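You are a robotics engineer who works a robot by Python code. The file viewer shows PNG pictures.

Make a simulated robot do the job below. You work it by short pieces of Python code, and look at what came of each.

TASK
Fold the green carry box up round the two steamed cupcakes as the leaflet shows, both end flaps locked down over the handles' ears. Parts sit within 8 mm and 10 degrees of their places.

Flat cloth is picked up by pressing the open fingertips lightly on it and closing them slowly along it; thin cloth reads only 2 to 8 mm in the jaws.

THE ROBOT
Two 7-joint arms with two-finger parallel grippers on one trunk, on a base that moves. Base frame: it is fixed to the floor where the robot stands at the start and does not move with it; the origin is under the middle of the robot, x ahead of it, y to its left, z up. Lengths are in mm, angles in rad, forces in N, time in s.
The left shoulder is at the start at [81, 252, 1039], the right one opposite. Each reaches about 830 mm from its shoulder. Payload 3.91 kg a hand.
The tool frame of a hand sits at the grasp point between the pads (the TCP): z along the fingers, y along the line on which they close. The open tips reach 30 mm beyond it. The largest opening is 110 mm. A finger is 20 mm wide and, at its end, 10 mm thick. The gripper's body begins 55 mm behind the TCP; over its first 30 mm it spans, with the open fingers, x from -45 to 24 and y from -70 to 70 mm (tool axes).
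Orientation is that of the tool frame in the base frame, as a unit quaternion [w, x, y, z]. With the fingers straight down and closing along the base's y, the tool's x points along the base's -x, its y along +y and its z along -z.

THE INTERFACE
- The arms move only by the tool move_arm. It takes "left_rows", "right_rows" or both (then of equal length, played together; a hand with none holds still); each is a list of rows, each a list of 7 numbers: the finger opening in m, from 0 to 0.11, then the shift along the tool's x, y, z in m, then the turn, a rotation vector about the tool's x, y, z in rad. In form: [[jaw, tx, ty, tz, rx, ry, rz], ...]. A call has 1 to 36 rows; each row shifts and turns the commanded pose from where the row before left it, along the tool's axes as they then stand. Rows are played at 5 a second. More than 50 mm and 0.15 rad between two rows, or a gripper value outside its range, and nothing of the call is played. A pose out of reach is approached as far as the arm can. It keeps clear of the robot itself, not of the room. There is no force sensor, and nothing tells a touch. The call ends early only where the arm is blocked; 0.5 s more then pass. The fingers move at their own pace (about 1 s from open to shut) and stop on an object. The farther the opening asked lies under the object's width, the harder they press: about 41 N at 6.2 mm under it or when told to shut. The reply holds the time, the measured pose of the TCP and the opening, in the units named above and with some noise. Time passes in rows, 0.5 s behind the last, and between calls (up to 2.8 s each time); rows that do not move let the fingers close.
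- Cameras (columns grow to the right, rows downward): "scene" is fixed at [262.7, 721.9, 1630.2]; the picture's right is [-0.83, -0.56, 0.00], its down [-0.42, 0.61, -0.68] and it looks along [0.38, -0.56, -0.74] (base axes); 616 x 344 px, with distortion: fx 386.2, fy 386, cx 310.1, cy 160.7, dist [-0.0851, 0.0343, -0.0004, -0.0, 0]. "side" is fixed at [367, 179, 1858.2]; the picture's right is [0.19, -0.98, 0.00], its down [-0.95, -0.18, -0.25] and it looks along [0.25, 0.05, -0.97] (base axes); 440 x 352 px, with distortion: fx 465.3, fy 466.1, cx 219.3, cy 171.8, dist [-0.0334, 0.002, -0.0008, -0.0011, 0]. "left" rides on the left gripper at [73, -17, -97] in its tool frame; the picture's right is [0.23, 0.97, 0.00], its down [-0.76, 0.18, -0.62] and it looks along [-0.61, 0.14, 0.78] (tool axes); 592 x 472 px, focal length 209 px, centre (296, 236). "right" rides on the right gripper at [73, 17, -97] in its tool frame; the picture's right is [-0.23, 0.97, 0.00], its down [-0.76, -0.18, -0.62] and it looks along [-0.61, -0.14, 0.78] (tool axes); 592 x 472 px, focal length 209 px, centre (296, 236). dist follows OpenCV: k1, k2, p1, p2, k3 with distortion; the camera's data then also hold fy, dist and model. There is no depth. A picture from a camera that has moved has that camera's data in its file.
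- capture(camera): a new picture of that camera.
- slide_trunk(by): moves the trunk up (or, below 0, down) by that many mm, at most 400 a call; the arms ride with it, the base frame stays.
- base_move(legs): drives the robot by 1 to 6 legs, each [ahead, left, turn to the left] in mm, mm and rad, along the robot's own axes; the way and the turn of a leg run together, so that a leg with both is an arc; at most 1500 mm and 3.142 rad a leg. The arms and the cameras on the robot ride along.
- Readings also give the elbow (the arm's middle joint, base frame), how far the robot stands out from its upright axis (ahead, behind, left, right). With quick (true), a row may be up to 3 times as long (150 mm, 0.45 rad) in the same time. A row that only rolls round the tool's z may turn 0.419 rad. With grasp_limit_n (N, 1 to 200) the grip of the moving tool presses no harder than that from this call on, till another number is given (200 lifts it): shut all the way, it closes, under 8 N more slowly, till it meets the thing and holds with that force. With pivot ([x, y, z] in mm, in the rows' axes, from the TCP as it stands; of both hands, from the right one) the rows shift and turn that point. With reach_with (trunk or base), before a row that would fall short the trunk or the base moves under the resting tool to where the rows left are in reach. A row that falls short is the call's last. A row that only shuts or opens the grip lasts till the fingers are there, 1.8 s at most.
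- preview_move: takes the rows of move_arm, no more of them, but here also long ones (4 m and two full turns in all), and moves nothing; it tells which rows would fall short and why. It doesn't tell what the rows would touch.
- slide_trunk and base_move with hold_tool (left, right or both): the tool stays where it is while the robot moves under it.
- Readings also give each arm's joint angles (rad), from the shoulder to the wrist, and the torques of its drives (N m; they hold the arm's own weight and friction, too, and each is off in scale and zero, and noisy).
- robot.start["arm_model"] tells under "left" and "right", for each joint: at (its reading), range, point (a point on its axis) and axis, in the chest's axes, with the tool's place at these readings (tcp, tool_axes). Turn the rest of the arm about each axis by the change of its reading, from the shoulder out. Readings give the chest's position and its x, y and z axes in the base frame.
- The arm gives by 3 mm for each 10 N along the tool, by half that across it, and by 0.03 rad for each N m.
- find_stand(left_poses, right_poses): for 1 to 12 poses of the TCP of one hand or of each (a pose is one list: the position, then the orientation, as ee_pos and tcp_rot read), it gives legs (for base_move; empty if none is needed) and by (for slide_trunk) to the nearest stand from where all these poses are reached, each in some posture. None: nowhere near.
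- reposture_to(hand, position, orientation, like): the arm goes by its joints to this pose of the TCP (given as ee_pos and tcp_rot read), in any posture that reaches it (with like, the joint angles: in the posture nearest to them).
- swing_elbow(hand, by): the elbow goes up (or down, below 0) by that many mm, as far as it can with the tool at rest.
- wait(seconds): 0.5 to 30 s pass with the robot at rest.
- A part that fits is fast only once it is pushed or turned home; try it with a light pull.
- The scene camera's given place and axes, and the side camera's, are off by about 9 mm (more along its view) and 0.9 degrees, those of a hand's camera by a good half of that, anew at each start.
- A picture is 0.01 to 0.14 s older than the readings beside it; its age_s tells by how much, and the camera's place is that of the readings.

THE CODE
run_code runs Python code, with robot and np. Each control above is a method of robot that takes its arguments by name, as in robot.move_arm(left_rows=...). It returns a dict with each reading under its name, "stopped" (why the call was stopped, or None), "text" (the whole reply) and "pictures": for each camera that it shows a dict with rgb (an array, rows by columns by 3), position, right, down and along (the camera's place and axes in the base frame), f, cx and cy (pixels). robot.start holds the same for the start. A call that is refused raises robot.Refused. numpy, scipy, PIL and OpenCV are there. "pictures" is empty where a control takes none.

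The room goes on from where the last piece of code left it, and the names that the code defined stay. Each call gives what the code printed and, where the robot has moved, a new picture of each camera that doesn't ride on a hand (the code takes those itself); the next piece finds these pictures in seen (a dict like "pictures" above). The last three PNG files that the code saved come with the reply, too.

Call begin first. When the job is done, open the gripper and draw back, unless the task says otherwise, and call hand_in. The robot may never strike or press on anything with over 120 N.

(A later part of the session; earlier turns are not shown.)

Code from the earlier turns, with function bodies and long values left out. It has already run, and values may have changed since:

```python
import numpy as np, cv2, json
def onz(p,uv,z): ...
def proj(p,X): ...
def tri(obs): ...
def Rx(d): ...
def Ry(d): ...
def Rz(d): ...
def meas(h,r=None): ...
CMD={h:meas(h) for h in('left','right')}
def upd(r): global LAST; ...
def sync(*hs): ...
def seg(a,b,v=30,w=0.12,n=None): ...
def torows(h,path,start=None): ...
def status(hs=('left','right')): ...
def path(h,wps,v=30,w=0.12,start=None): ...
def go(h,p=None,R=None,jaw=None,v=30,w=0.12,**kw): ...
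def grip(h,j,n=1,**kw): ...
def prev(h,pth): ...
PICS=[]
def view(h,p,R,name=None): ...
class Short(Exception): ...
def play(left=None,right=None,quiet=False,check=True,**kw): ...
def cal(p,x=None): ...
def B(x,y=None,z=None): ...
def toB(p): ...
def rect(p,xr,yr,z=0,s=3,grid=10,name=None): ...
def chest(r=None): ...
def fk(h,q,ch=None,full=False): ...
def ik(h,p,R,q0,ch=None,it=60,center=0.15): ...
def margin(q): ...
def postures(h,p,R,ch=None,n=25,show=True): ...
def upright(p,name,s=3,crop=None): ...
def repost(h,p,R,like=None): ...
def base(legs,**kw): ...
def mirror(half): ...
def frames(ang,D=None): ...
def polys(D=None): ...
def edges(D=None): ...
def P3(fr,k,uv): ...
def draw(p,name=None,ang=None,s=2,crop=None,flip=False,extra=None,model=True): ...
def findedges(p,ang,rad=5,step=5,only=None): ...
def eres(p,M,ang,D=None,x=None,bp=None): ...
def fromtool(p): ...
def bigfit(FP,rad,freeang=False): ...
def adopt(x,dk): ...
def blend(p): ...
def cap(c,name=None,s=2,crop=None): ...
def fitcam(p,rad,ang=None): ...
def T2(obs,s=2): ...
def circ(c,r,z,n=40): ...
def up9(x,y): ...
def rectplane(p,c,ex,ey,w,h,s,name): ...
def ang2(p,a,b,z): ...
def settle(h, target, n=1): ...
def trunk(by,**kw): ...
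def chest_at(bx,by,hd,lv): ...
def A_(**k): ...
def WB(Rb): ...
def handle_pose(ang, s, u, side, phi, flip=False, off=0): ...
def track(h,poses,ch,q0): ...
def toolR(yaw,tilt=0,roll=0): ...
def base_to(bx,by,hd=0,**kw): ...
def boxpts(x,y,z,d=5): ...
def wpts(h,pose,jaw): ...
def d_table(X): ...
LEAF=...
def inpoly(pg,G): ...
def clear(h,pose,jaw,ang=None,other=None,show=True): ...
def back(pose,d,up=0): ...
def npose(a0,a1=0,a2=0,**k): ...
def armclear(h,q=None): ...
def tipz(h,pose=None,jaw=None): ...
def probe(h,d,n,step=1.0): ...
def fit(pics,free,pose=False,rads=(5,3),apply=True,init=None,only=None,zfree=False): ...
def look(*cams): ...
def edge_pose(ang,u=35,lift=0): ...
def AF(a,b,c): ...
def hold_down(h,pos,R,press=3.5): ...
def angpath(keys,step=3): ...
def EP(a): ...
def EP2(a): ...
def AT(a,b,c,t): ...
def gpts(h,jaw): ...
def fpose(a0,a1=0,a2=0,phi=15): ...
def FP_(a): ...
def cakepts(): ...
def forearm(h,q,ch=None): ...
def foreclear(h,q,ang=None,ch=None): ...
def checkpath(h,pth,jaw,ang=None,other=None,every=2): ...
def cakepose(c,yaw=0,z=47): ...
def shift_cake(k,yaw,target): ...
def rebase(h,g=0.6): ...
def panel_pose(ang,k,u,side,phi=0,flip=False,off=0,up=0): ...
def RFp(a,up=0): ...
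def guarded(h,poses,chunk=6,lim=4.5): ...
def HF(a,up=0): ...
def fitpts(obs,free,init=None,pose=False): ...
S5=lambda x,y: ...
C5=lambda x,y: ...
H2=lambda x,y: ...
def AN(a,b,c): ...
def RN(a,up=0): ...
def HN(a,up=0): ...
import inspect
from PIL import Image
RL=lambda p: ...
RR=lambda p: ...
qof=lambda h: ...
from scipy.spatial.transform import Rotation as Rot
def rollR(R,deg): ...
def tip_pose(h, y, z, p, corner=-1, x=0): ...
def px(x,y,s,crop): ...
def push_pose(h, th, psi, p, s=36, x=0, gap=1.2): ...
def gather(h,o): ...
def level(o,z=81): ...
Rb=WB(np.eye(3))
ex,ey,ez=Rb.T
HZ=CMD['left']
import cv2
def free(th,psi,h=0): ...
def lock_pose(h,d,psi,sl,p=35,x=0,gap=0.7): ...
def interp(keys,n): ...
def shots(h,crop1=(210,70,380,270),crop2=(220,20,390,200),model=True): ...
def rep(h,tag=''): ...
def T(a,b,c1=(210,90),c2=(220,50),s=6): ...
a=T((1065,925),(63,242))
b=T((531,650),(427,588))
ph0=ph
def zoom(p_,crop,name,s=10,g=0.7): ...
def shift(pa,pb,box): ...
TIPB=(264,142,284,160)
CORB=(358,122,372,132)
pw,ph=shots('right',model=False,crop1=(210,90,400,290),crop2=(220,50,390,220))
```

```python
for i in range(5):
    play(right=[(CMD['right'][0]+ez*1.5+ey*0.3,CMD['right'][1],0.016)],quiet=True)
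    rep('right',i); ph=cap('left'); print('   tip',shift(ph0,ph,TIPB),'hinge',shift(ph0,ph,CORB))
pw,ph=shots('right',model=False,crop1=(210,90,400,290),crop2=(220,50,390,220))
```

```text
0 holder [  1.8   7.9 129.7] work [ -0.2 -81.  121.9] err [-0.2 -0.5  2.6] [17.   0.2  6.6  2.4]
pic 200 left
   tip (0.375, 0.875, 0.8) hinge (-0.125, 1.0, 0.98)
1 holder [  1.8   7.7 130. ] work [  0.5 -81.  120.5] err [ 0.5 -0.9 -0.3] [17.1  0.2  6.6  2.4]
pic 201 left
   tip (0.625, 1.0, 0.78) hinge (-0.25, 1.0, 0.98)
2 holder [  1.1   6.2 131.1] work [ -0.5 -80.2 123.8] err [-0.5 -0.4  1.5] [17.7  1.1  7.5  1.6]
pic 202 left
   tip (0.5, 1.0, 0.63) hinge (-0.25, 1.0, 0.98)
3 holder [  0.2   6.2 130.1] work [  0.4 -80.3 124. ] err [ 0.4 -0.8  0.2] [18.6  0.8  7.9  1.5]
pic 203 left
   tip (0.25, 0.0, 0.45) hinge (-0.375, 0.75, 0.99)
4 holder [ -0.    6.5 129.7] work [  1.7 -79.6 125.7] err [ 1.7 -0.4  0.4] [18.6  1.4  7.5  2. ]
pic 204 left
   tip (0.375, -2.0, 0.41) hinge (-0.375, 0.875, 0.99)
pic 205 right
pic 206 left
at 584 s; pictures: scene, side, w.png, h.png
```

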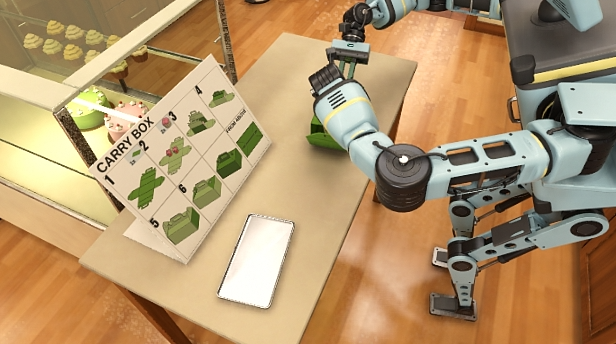

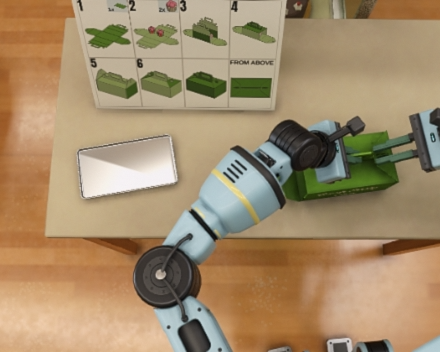

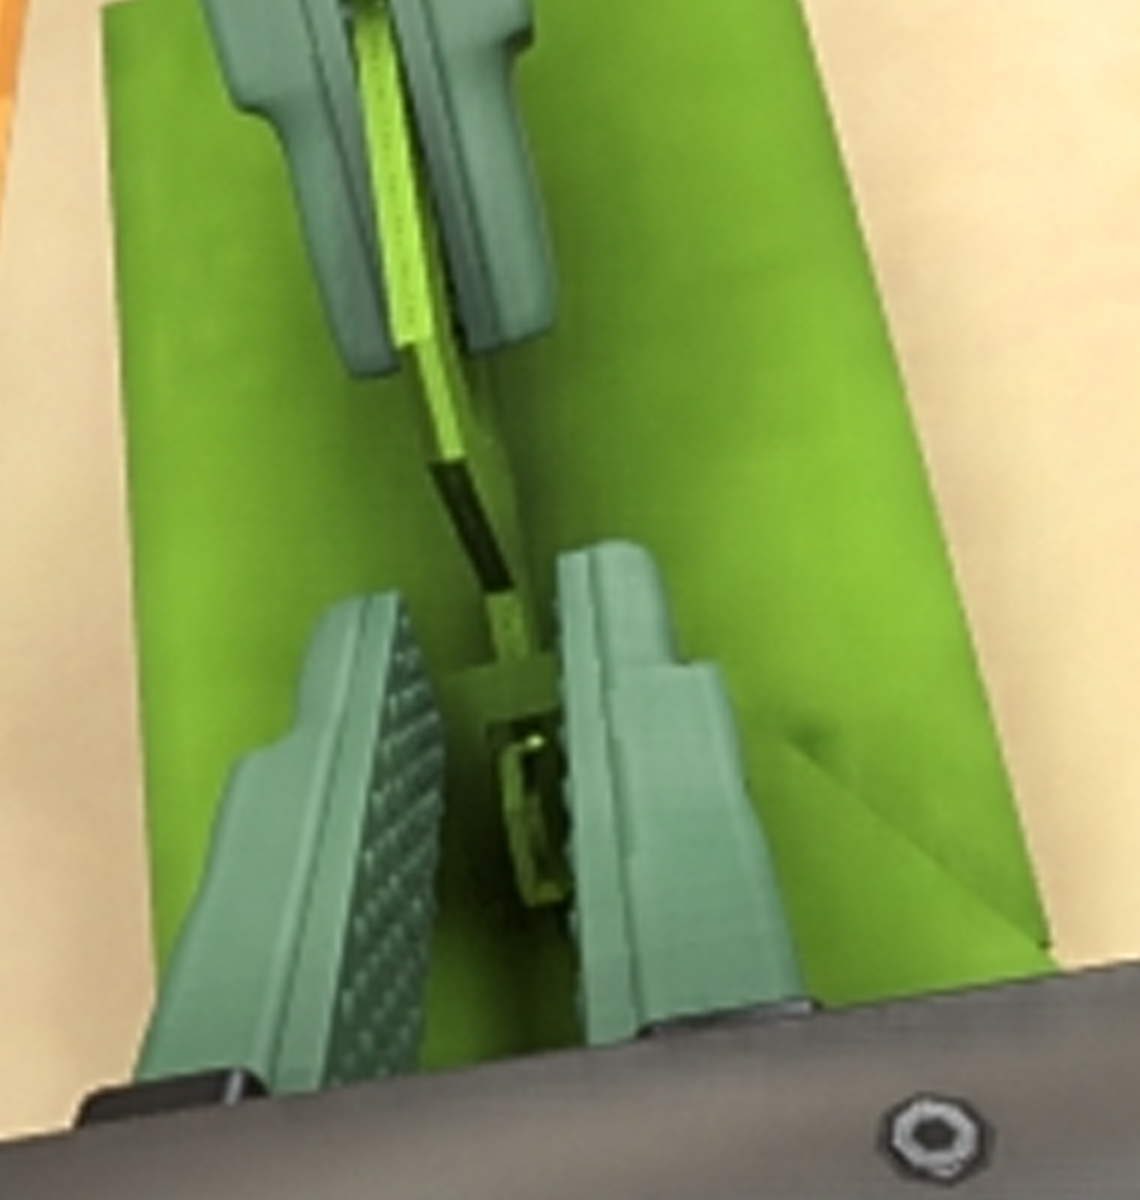

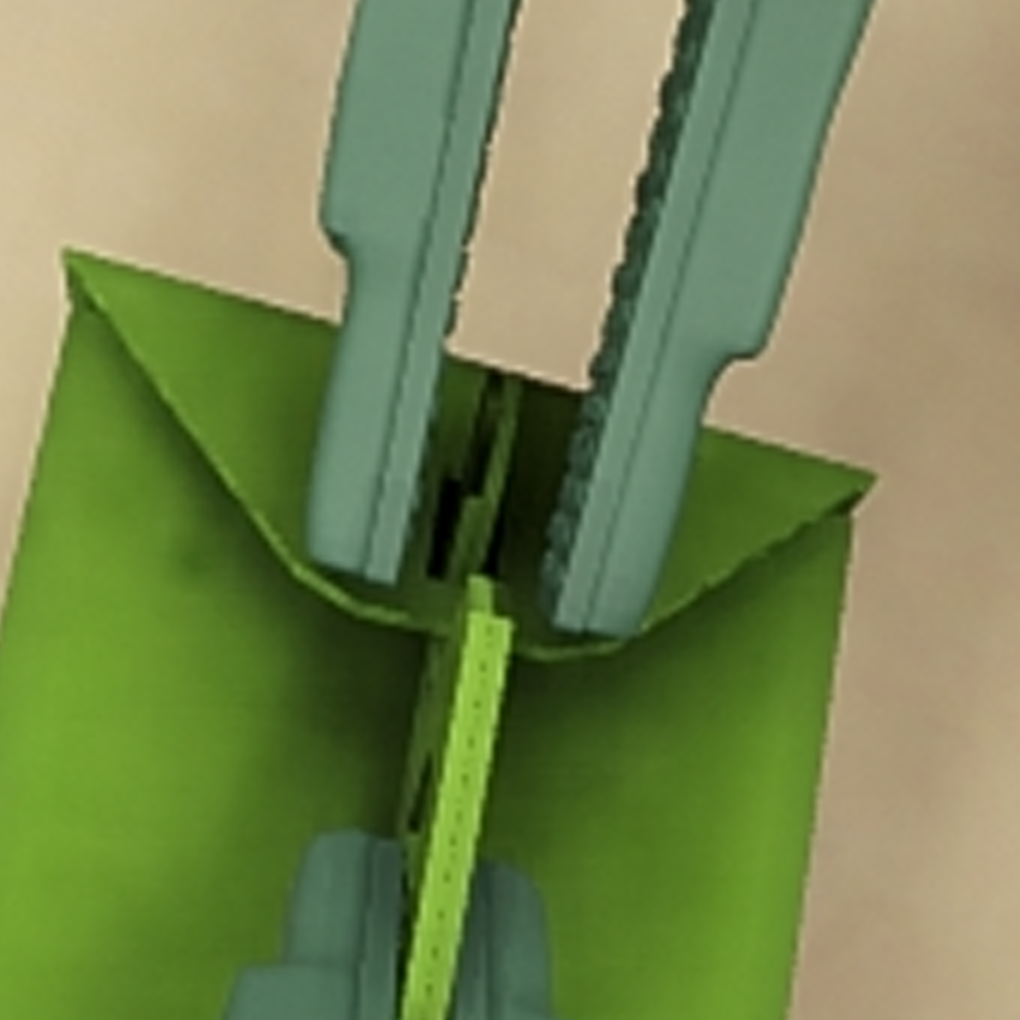

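```python
for i in range(4):
    play(right=[(CMD['right'][0]+ez*3-ey*2.0,CMD['right'][1],0.016)],quiet=True)
    rep('right',i)
pw,ph=shots('right',model=False,crop1=(210,90,400,290),crop2=(220,50,390,220))
```

```text
0 holder [  0.2   6.5 130.6] work [  0.4 -81.5 130.9] err [ 0.4 -0.2  2.6] [18.   2.3  8.2  1. ]
1 holder [  0.1   6.7 130.5] work [  0.3 -84.  131.9] err [ 0.3 -0.7  0.6] [18.5  1.5  8.2  1.6]
2 holder [  0.    6.7 130.4] work [ -0.  -85.2 134.6] err [-0.  -0.   0.3] [19.1  2.1  8.2  1.8]
3 holder [  0.    6.7 130.4] work [  0.4 -87.5 136.9] err [ 0.4 -0.3 -0.4] [18.9  1.9  8.8  1.4]
pic 207 right
pic 208 left
at 586 s; pictures: scene, side, w.png, h.png
```

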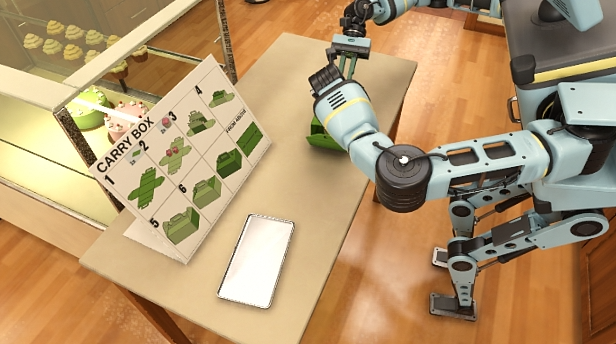

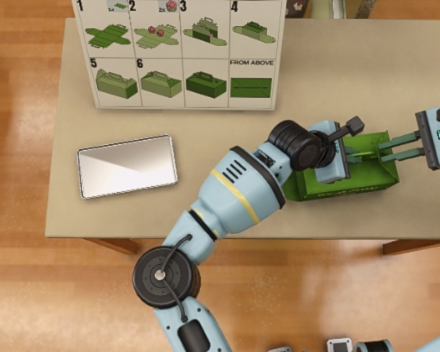

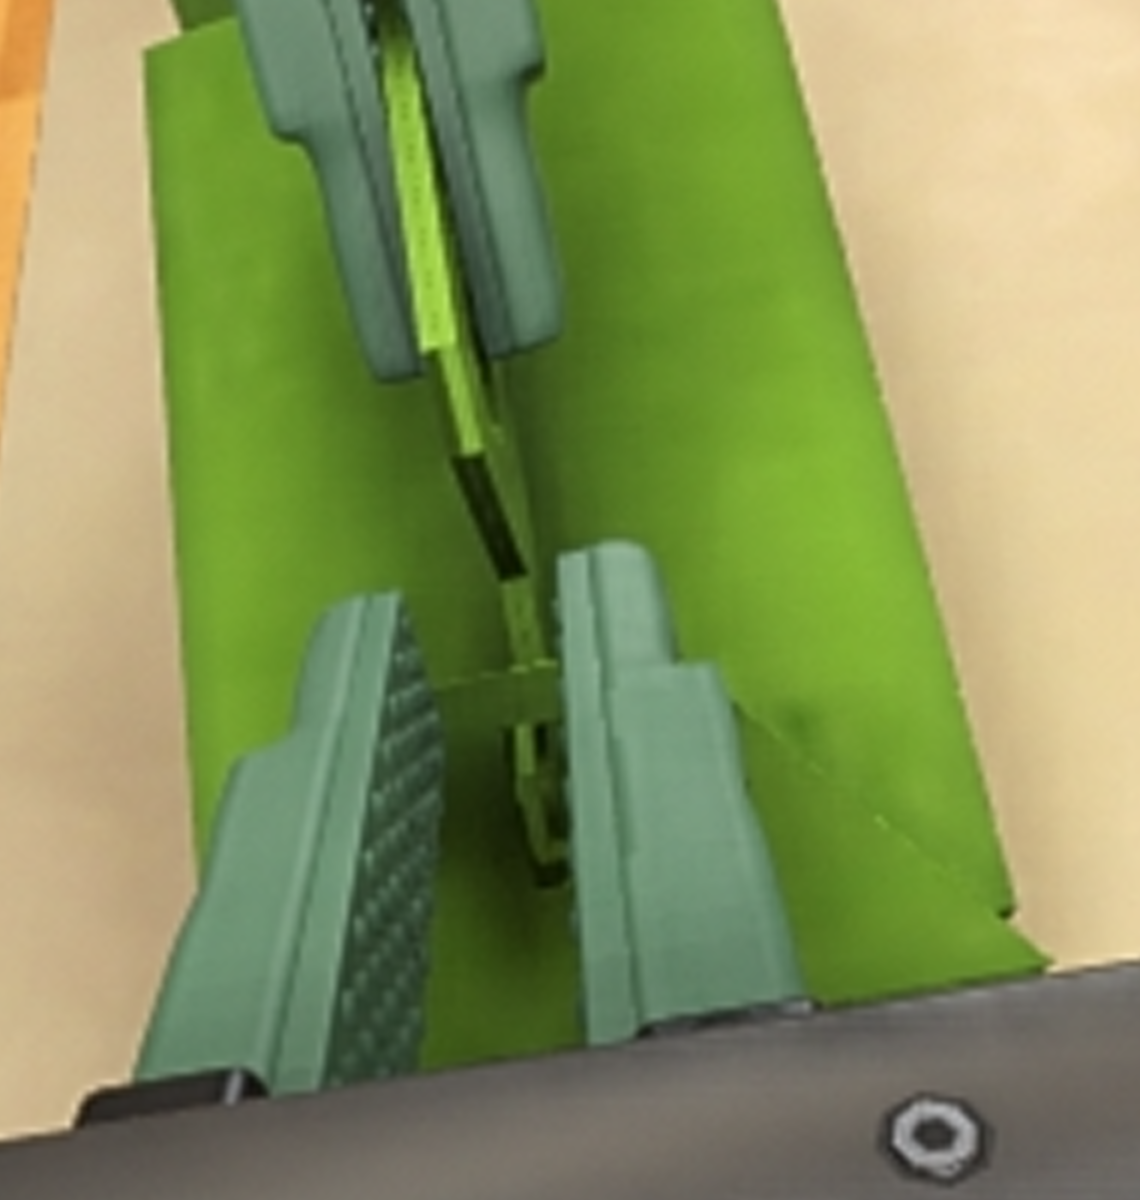

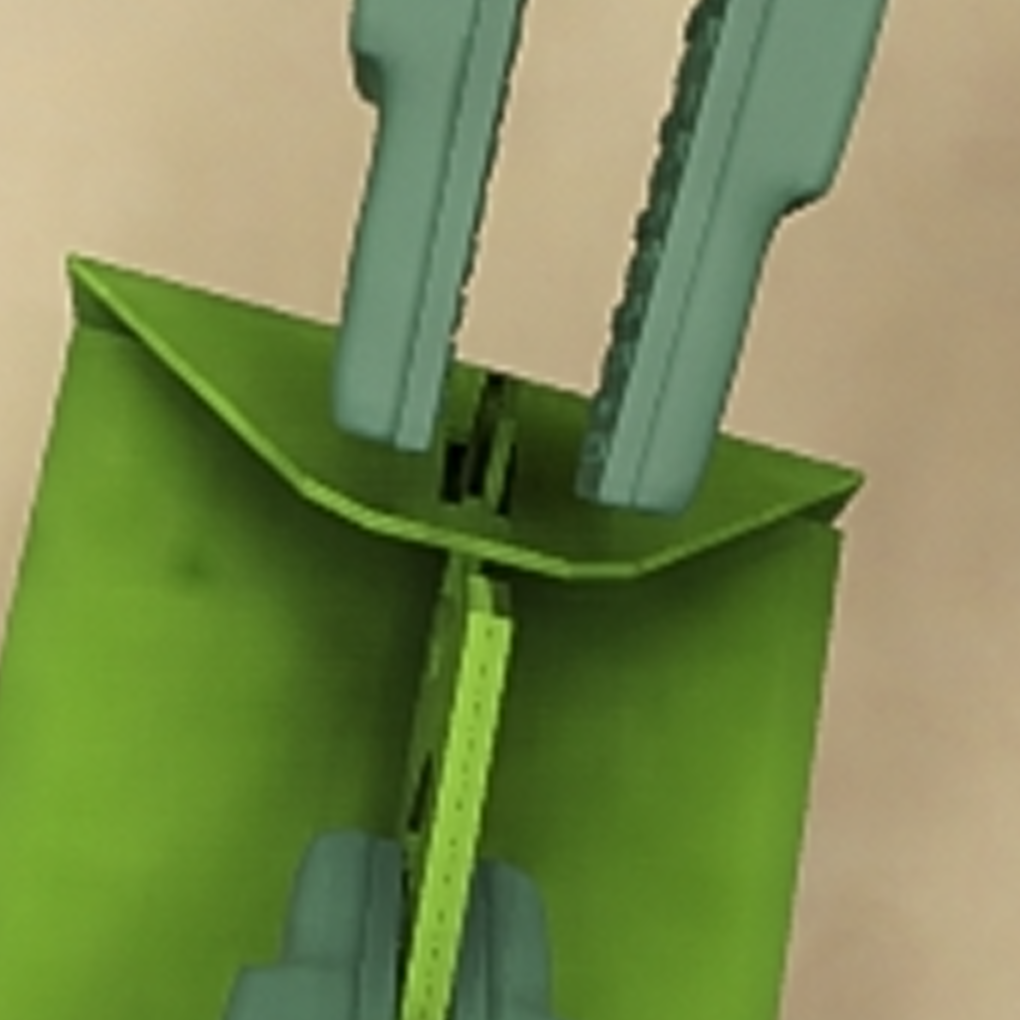

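```python
print(type(PICS), len(PICS))
getp=lambda i: PICS[i]
base=getp(167)
Image.fromarray(base['rgb']).save('h.png')
for i in (167,174,176,178,180,182,184,186,190,194,197,201,204,208):
    p_=getp(i); tp,tR=p_['tool']
    rv=Rot.from_matrix(Rb.T@tR@(Rb.T@base['tool'][1]).T).as_rotvec(degrees=True)
    Xc=onz(cal(base),(431,26),819.3)
    pr_=np.array(proj(cal(p_),Xc)).ravel()[:2]-np.array([431,26])
    print(i,p_['cam'],np.round(toB(tp),1),np.round(rv,2),'pred',np.round(pr_,1),'obs',shift(base,p_,(418,14,442,40)))
```

```text
<class 'list'> 209
Traceback (most recent call last):
  File "code127", line 8, in <module>
    Xc=onz(cal(base),(431,26),819.3)
           ~~~^^^^^^
  File "code8", line 17, in cal
    q=dict(p); q['position']=np.array(p['position'])+A@x[:3]; A=A@rv(x[3:6]/1000)
                                                                  ~~^^^^^^^^^^^^^
TypeError: 'numpy.ndarray' object is not callable
at 586 s; pictures: h.png
```

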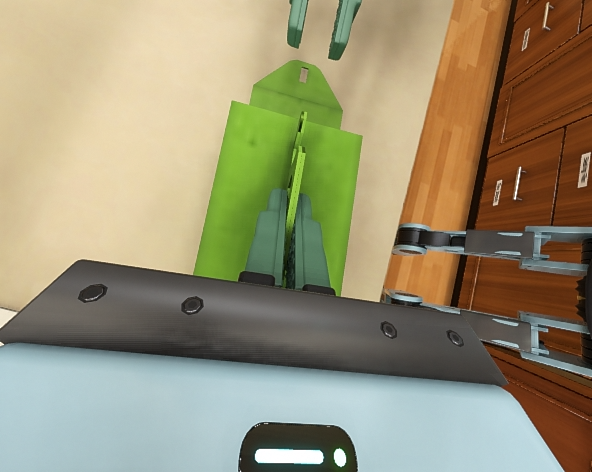

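```python
rv=lambda v: Rot.from_rotvec(np.asarray(v,float)).as_matrix()
import dis, types, builtins
def gl(code):
    s=set(i.argval for i in dis.get_instructions(code) if i.opname=='LOAD_GLOBAL')
    for c_ in code.co_consts:
        if isinstance(c_,types.CodeType): s|=gl(c_)
    return s
mine={'base','T','free','shift','zoom','rep','interp','a','b','c','n','p','ex','ey','ez','px','keys','poses','ear','ds','out','pre','seq','wps','level','gather','ps','pl','pr','pw','ph','HM','HZ','Pl','Pr','LW','LF','cr','o','f','k','ks','i','RL','RR','Rb','Rot','tp','tR','p_','zs','th','P','p0','r','res','sg','nm','R','im','crop','dy','dz','psi','rv','backp','qL','qof'}
for k_,v_ in list(globals().items()):
    if isinstance(v_,types.FunctionType):
        u_=gl(v_.__code__)&mine
        if u_: print(k_,v_.__code__.co_filename,u_)
pb=PICS[167]
for i in (167,174,176,178,180,182,184,186,190,194,197,201,204,208):
    p_=PICS[i]; tp,tR=p_['tool']
    rr_=Rot.from_matrix(Rb.T@tR@(Rb.T@pb['tool'][1]).T).as_rotvec(degrees=True)
    print(i,p_['cam'],np.round(toB(tp),1),np.round(rr_,2),'far bg',shift(pb,p_,(490,165,530,215)))
```

```text
q2R code4 {'Rot'}
R2q code4 {'Rot'}
rv code128 {'Rot'}
Rx code4 {'rv'}
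Ry code4 {'rv'}
Rz code4 {'rv'}
seg code4 {'rv', 'Rot'}
torows code4 {'Rot'}
status code4 {'Rot'}
cal code8 {'rv'}
fk code10 {'rv'}
T code122 {'ph', 'pw', 'px'}
ik code12 {'Rot'}
fromtool code18 {'pl', 'pr'}
base_to code33 {'base'}
f code8 {'rv'}
rollR code94 {'Rot'}
tip_pose code99 {'RR', 'RL'}
push_pose code104 {'LF', 'LW'}
gather code109 {'RR', 'RL'}
level code109 {'RR', 'RL'}
free code115 {'ear', 'LW'}
lock_pose code116 {'LF', 'LW'}
167 left [  0.2   5.2 126.5] [0. 0. 0.] far bg (0.0, 0.0, 1.0)
174 right [   0.6 -120.1  127.1] [  0.1  -15.35 179.22] far bg (-3.875, 8.0, 0.08)
176 left [  1.2   6.  126.6] [-0.01 -0.09  0.21] far bg (0.75, -0.5, 0.96)
178 left [  2.2   7.3 125. ] [ 0.1  -0.06  0.1 ] far bg (1.5, -0.875, 0.95)
180 left [  0.4   8.3 126.6] [-0.01 -0.09  0.21] far bg (0.125, -0.125, 0.97)
182 left [  0.4   8.5 126.7] [-0.01 -0.09  0.21] far bg (0.125, -0.25, 0.98)
184 left [  0.3   8.4 126.6] [-0.01 -0.09  0.21] far bg (0.125, -0.375, 0.98)
186 left [ -1.5   7.3 128. ] [-0.01 -0.09  0.21] far bg (0.125, -0.375, 0.98)
190 left [ -1.5   6.8 128. ] [-0.01 -0.09  0.21] far bg (0.125, -0.5, 0.98)
194 left [  1.    6.7 129. ] [ 0.68  0.12 -0.1 ] far bg (0.125, -2.75, 0.97)
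197 left [  1.7   8.2 129.5] [ 0.83 -0.03  0.03] far bg (1.75, -3.75, 0.94)
201 left [  1.8   7.7 130. ] [ 0.6  -0.14  0.1 ] far bg (1.25, -1.875, 0.95)
204 left [ -0.    6.5 129.7] [ 0.07 -0.02  0.18] far bg (-0.125, -0.5, 0.98)
208 left [  0.    6.7 130.4] [-0.35 -0.06  0.13] far bg (-0.875, 1.0, 0.98)
at 586 s; pictures: none, as the robot has not moved
```

```python
pbc=cal(pb)
def ray(pc,uv):
    d=np.array(pc['along'])+np.array(pc['right'])*(uv[0]-pc['cx'])/pc['f']+np.array(pc['down'])*(uv[1]-pc['cy'])/pc['f']
    return np.array(pc['position'],float),d
def on_by(pc,uv,y):
    o,d=ray(pc,uv); ob=toB(o); db=Rb.T@d
    return ob+db*(y-ob[1])/db[1]
yy=-94.5-3.1
for nm,cs in [('pinch',[(76,300),(852,513)]),('184',[(70,293),(855,512)]),('186',[(70,295),(853,510)]),('199',[(73,298),(853,515)]),('206',[(72,305),(850,515)]),('208',[(75,328),(840,530)])]:
    print(nm,[np.round(on_by(pbc,px(*c_,6,(220,50)),yy),1) for c_ in cs])
rows=[]
for i in (167,184,186,199,206,208):
    rows.append(np.hstack([zoom(PICS[i],(222,85,252,115),None,s=8),zoom(PICS[i],(346,118,376,148),None,s=8)]))
Image.fromarray(np.hstack([np.vstack(rows[:3]),np.vstack(rows[3:])])).save('h.png')
```

```text
pinch [array([ 55.8, -97.6,  81. ]), array([-55.1, -97.6,  80.8])]
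184 [array([ 56.4, -97.6,  82. ]), array([-55.4, -97.6,  81.2])]
186 [array([ 56.5, -97.6,  81.6]), array([-54.9, -97.6,  81.5])]
199 [array([ 56.2, -97.6,  81.2]), array([-55.5, -97.6,  80.4])]
206 [array([ 56.5, -97.6,  79.8]), array([-55.1, -97.6,  80.3])]
208 [array([ 56.7, -97.6,  75.4]), array([-55.5, -97.6,  76.4])]
at 586 s; pictures: h.png
```

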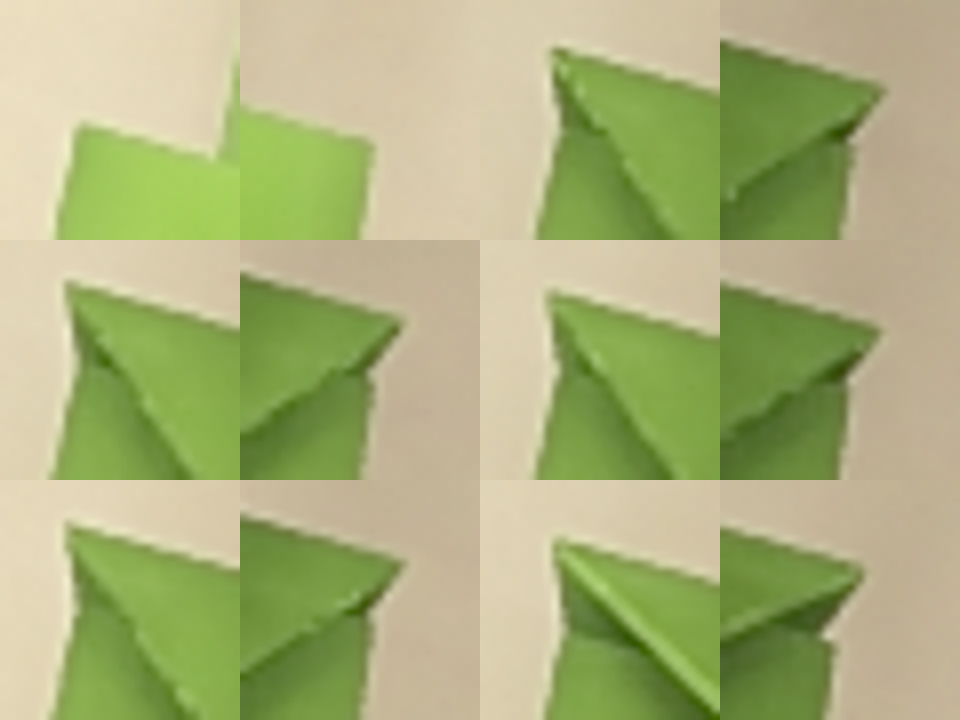

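```python
def hrel(p_):
    # roof rise relative to the pinch picture, from the two roof side edges is unreliable; use corner templates
    return shift(PICS[184],p_,(226,97,238,107)),shift(PICS[184],p_,(356,133,368,143))
cur=CMD['left'][0]; tgt=B(0,6.5,124.3)
print(toB(cur), toB(CMD['right'][0]))
ks=[(8,146,36),(8,149,33),(8,152,30),(8,155,28),(8,158,28),(8,161,28),(8,164,28),(8,167,28)]
play(left=[(cur+(tgt-cur)*min(1,(i+1)/4),HZ[1],0.0) for i in range(len(ks))], right=[(*lock_pose('right',*k),0.016) for k in ks])
rep('right')
for i in range(5):
    play(right=[(CMD['right'][0]-ez*1.0,CMD['right'][1],0.016)],quiet=True)
    rep('right',i); ph=cap('left'); print('   tip',shift(ph0,ph,TIPB),'hinge',shift(ph0,ph,CORB),hrel(ph))
    if (toB(meas('right')[0])-toB(CMD['right'][0]))[2]>3.0: break
pw,ph=shots('right',model=False,crop1=(210,90,400,290),crop2=(220,50,390,220))
```

```text
[  1.54   5.15 130.51] [ -0.   -87.22 137.27]
left: pos [671.9 -22.3 946.2] err [-1.54  1.1   1.31] ang [-0.25 -0.25  0.16] open 3.7 q [ 1.86  0.48 -1.46  1.49  1.91 -0.94  2.4 ] elbow [ 369.4  268.5 1080.1]
right: pos [ 705.9 -119.6  937.2] err [ 0.02 -0.34  0.95] ang [-0.07  0.02 -0.43] open 16.0 q [ 1.76  0.73 -1.4   1.54 -0.99  0.92 -1.05] elbow [ 595.2 -531.8 1063.1]
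 holder [ -1.1   8.  125.6] work [ -0.1 -95.  116.6] err [-0.1 -0.3  1. ] [17.3  1.7  6.8  1.7]
0 holder [ -1.1   8.  125.6] work [ -0.2 -94.9 116.1] err [-0.2 -0.2  1.5] [17.   2.4  7.3  0.7]
pic 209 left
   tip (-1.5, -7.25, 0.75) hinge (0.0, -6.125, 0.98) ((-0.5, -2.125, 0.94), (0.625, 2.875, 0.96))
1 holder [ -1.2   8.  125.5] work [ -0.5 -94.6 116.2] err [-0.5  0.1  2.6] [16.3  2.1  6.8  0.6]
pic 210 left
   tip (-0.75, -5.25, 0.77) hinge (0.125, -6.0, 0.99) ((-0.5, -2.0, 0.94), (0.75, 2.625, 0.96))
2 holder [ -1.2   8.  125.3] work [ -1.1 -94.  115. ] err [-1.1  0.7  2.4] [16.2  2.5  6.1  0.8]
pic 211 left
   tip (-0.625, -3.25, 0.71) hinge (0.0, -5.75, 0.98) ((-0.75, -2.25, 0.94), (0.5, 4.125, 0.96))
3 holder [ -1.2   8.  125.3] work [ -1.1 -94.  114.9] err [-1.1  0.7  3.3] [15.4  2.6  5.6  0.7]
pic 212 left
   tip (-0.75, -3.375, 0.72) hinge (0.0, -5.875, 0.98) ((-0.75, -2.25, 0.94), (0.0, 8.0, 0.96))
pic 213 right
pic 214 left
at 590 s; pictures: scene, side, w.png, h.png
```

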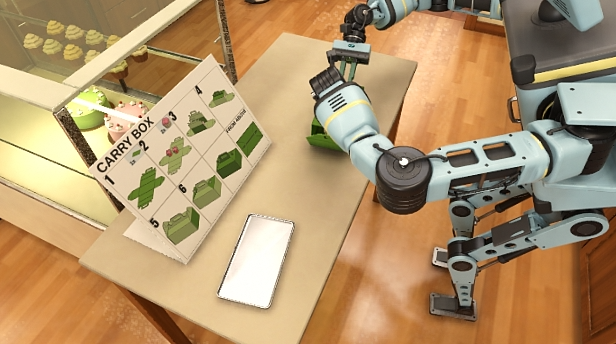

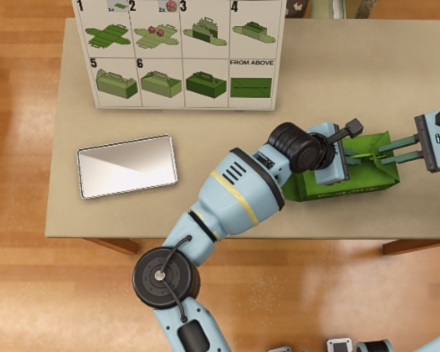

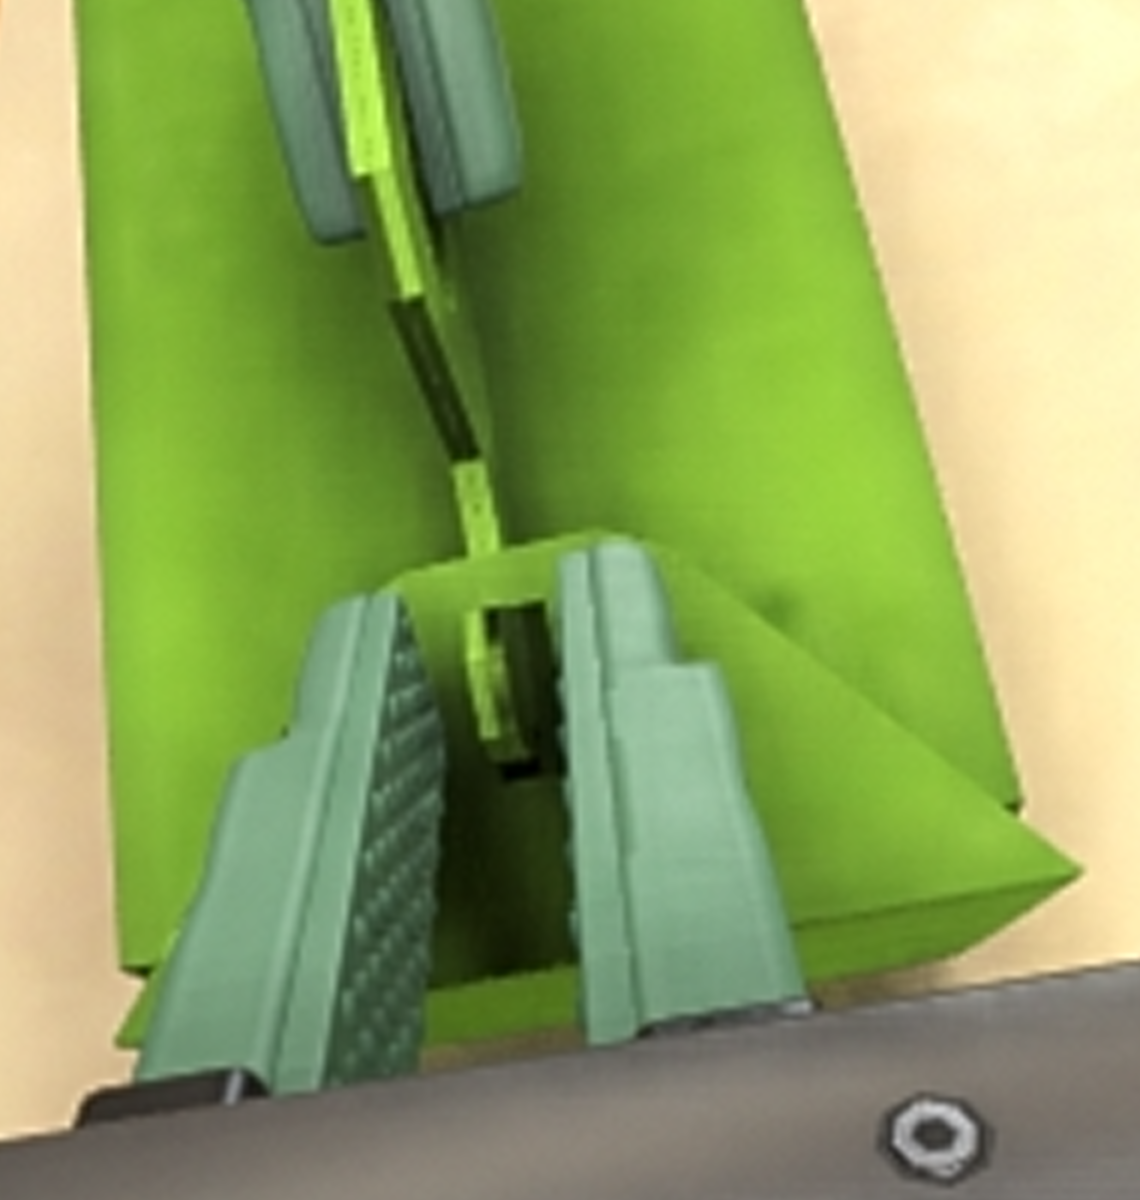

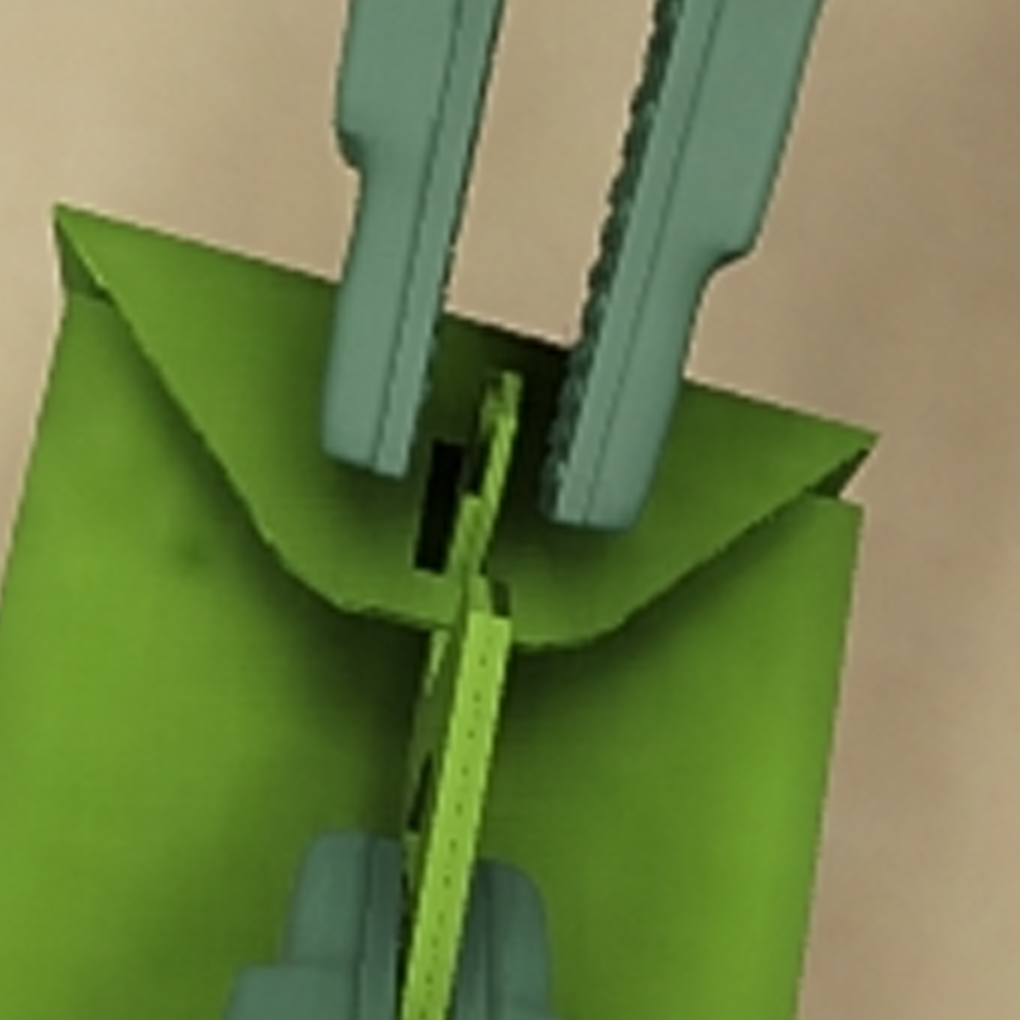

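```python
play(left=[(CMD['left'][0]+ex*1.5-ez*0.7,HZ[1],0.0)],quiet=True)
for i in range(6):
    play(right=[(CMD['right'][0]+ez*0.35+ey*2.0,CMD['right'][1],0.016)],quiet=True)
    rep('right',i); ph=cap('left'); print('   tip',shift(ph0,ph,TIPB),'hinge',shift(ph0,ph,CORB),hrel(ph)[0])
pw,ph=shots('right',model=False,crop1=(210,90,400,290),crop2=(220,50,390,220))
```

```text
0 holder [ -0.4   7.  124.5] work [ -0.9 -94.  114.8] err [-0.9 -1.3  2.8] [15.7  0.   5.6  2.4]
pic 215 left
   tip (-0.5, -3.375, 0.72) hinge (0.25, -5.75, 0.98) (-0.375, -2.0, 0.95)
1 holder [ -0.2   7.  124.5] work [ -0.5 -93.  114.3] err [-0.5 -2.3  2. ] [16.3  0.2  6.   2.2]
pic 216 left
   tip (-1.125, -1.25, 0.77) hinge (0.125, -3.625, 0.98) (-0.875, 1.5, 0.96)
2 holder [ -0.    7.1 124.5] work [  0.6 -90.5 115.8] err [ 0.6 -1.8  3.1] [17.  -0.3  5.8  2.4]
pic 217 left
   tip (-1.25, -0.5, 0.74) hinge (0.125, -2.625, 0.98) (-1.0, 2.375, 0.97)
3 holder [  2.1   7.3 124.1] work [ -0.2 -88.8 115.1] err [-0.2 -2.1  2.1] [16.3 -0.2  5.9  2.6]
pic 218 left
   tip (-1.25, -0.375, 0.81) hinge (0.125, -2.625, 0.98) (-1.0, 2.25, 0.96)
4 holder [  2.2   7.4 124.1] work [  0.4 -89.  115.2] err [ 0.4 -4.3  1.8] [16.2 -1.6  5.8  2.4]
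pic 219 left
   tip (-1.25, -0.375, 0.82) hinge (0.125, -2.625, 0.98) (-1.0, 2.25, 0.97)
5 holder [  2.3   7.5 124.1] work [  1.9 -85.  116.1] err [ 1.9 -2.3  2.4] [16.1 -0.7  5.7  2.4]
pic 220 left
   tip (-1.125, -0.125, 0.91) hinge (0.0, -2.625, 0.98) (-1.0, 2.125, 0.97)
pic 221 right
pic 222 left
at 594 s; pictures: scene, side, w.png, h.png
```

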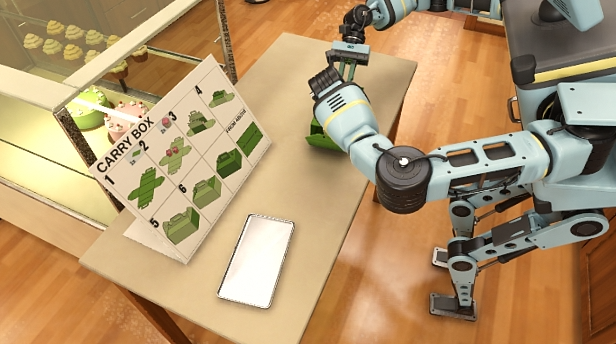

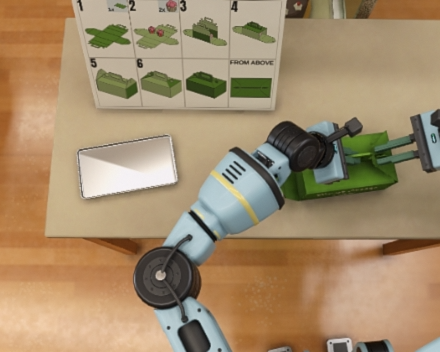

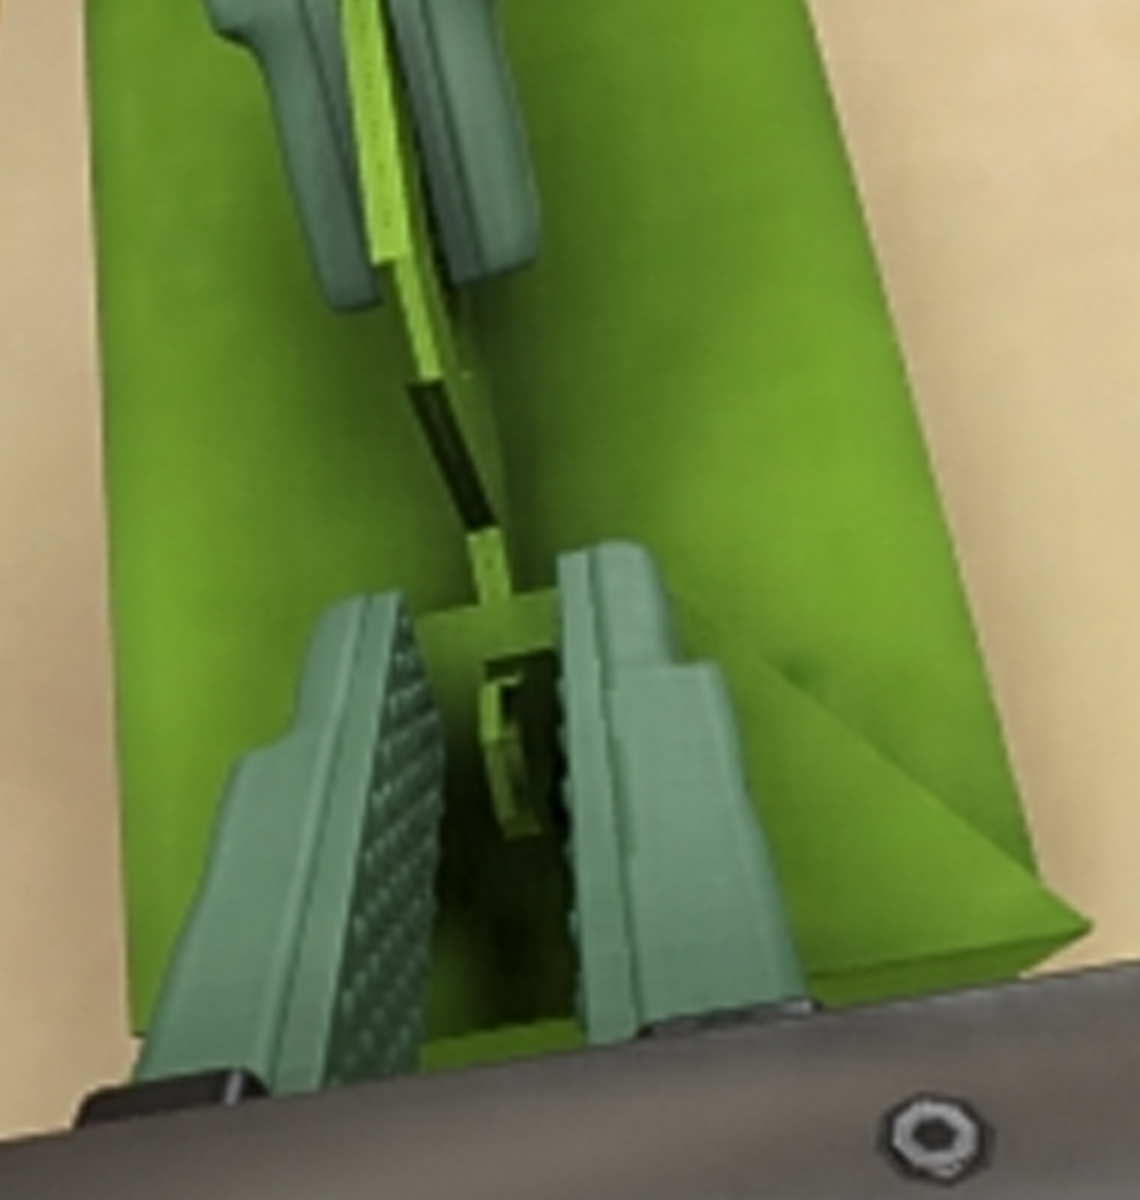

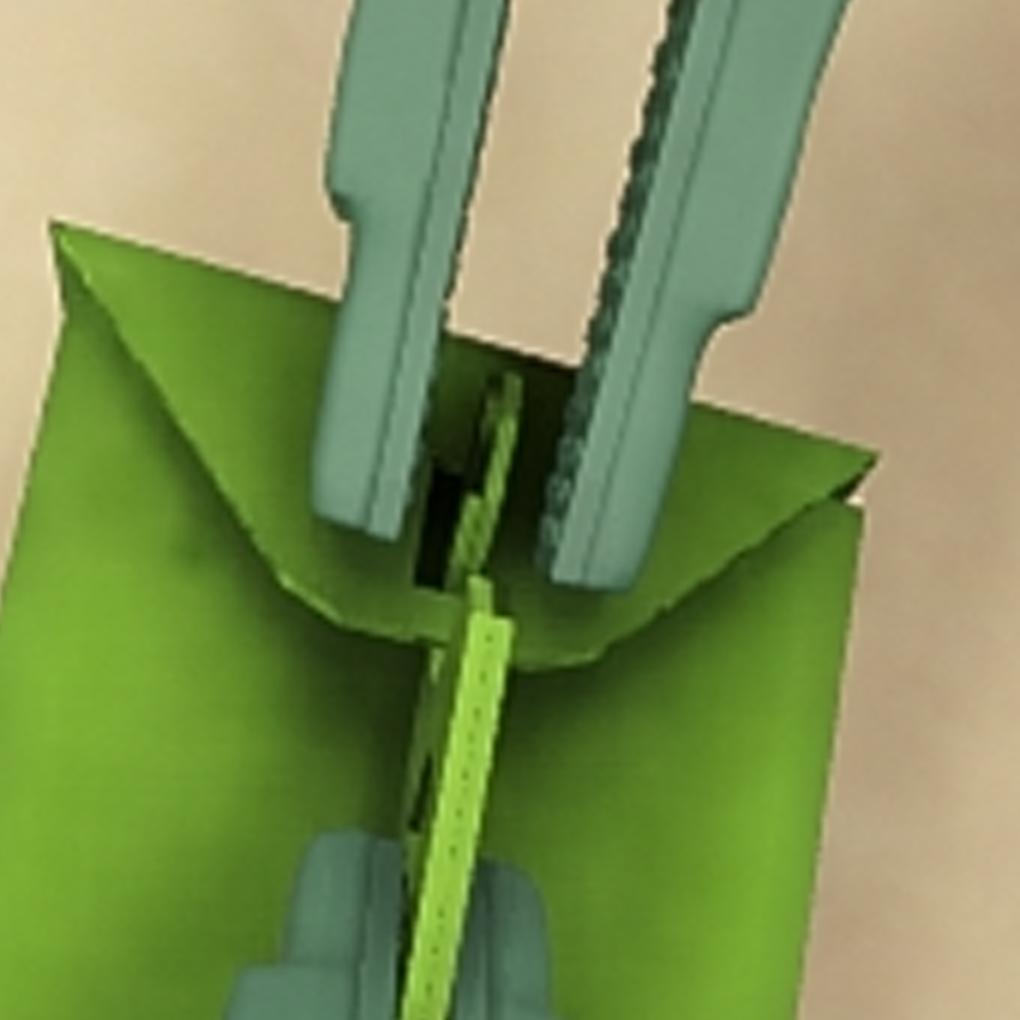

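```python
print(np.round(np.array(LEAF),0) if not isinstance(LEAF,dict) else LEAF)
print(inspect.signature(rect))
L4=np.array(LEAF,float)
ctr=L4.mean(0) if L4.ndim==2 else None
cands=[]
X7=B(215,215,60)
for p_ in PICS:
    if p_['cam'] in ('left','right'):
        uv=np.array(proj(cal(p_),X7)).ravel()[:2]; dist=(X7-np.array(p_['position']))@np.array(p_['along'])
        if dist>0 and 0<uv[0]<592 and 0<uv[1]<290: cands.append((round(float(np.linalg.norm(X7-np.array(p_['position'])))),round(float(dist)),p_['id'],np.round(uv)))
print(sorted(cands,key=lambda t:t[0])[:12])
```

```text
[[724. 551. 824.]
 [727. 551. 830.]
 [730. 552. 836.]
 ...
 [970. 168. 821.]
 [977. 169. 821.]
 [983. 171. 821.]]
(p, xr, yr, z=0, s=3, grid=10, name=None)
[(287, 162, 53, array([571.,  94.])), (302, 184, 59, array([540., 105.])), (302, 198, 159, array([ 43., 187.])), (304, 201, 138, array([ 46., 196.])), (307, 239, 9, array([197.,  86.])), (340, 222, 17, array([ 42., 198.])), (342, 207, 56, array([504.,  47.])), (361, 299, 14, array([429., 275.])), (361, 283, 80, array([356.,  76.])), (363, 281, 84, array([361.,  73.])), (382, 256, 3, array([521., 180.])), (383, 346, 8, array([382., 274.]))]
at 594 s; pictures: none, as the robot has not moved
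```

```python
Image.fromarray(PICS[9]['rgb']).resize((1184,944),Image.LANCZOS).save('a.png')
Image.fromarray(PICS[159]['rgb']).resize((1184,944),Image.LANCZOS).save('b.png')
Image.fromarray(PICS[53]['rgb']).resize((1184,944),Image.LANCZOS).save('c.png')
```

```text
at 594 s; pictures: a.png, b.png, c.png
```

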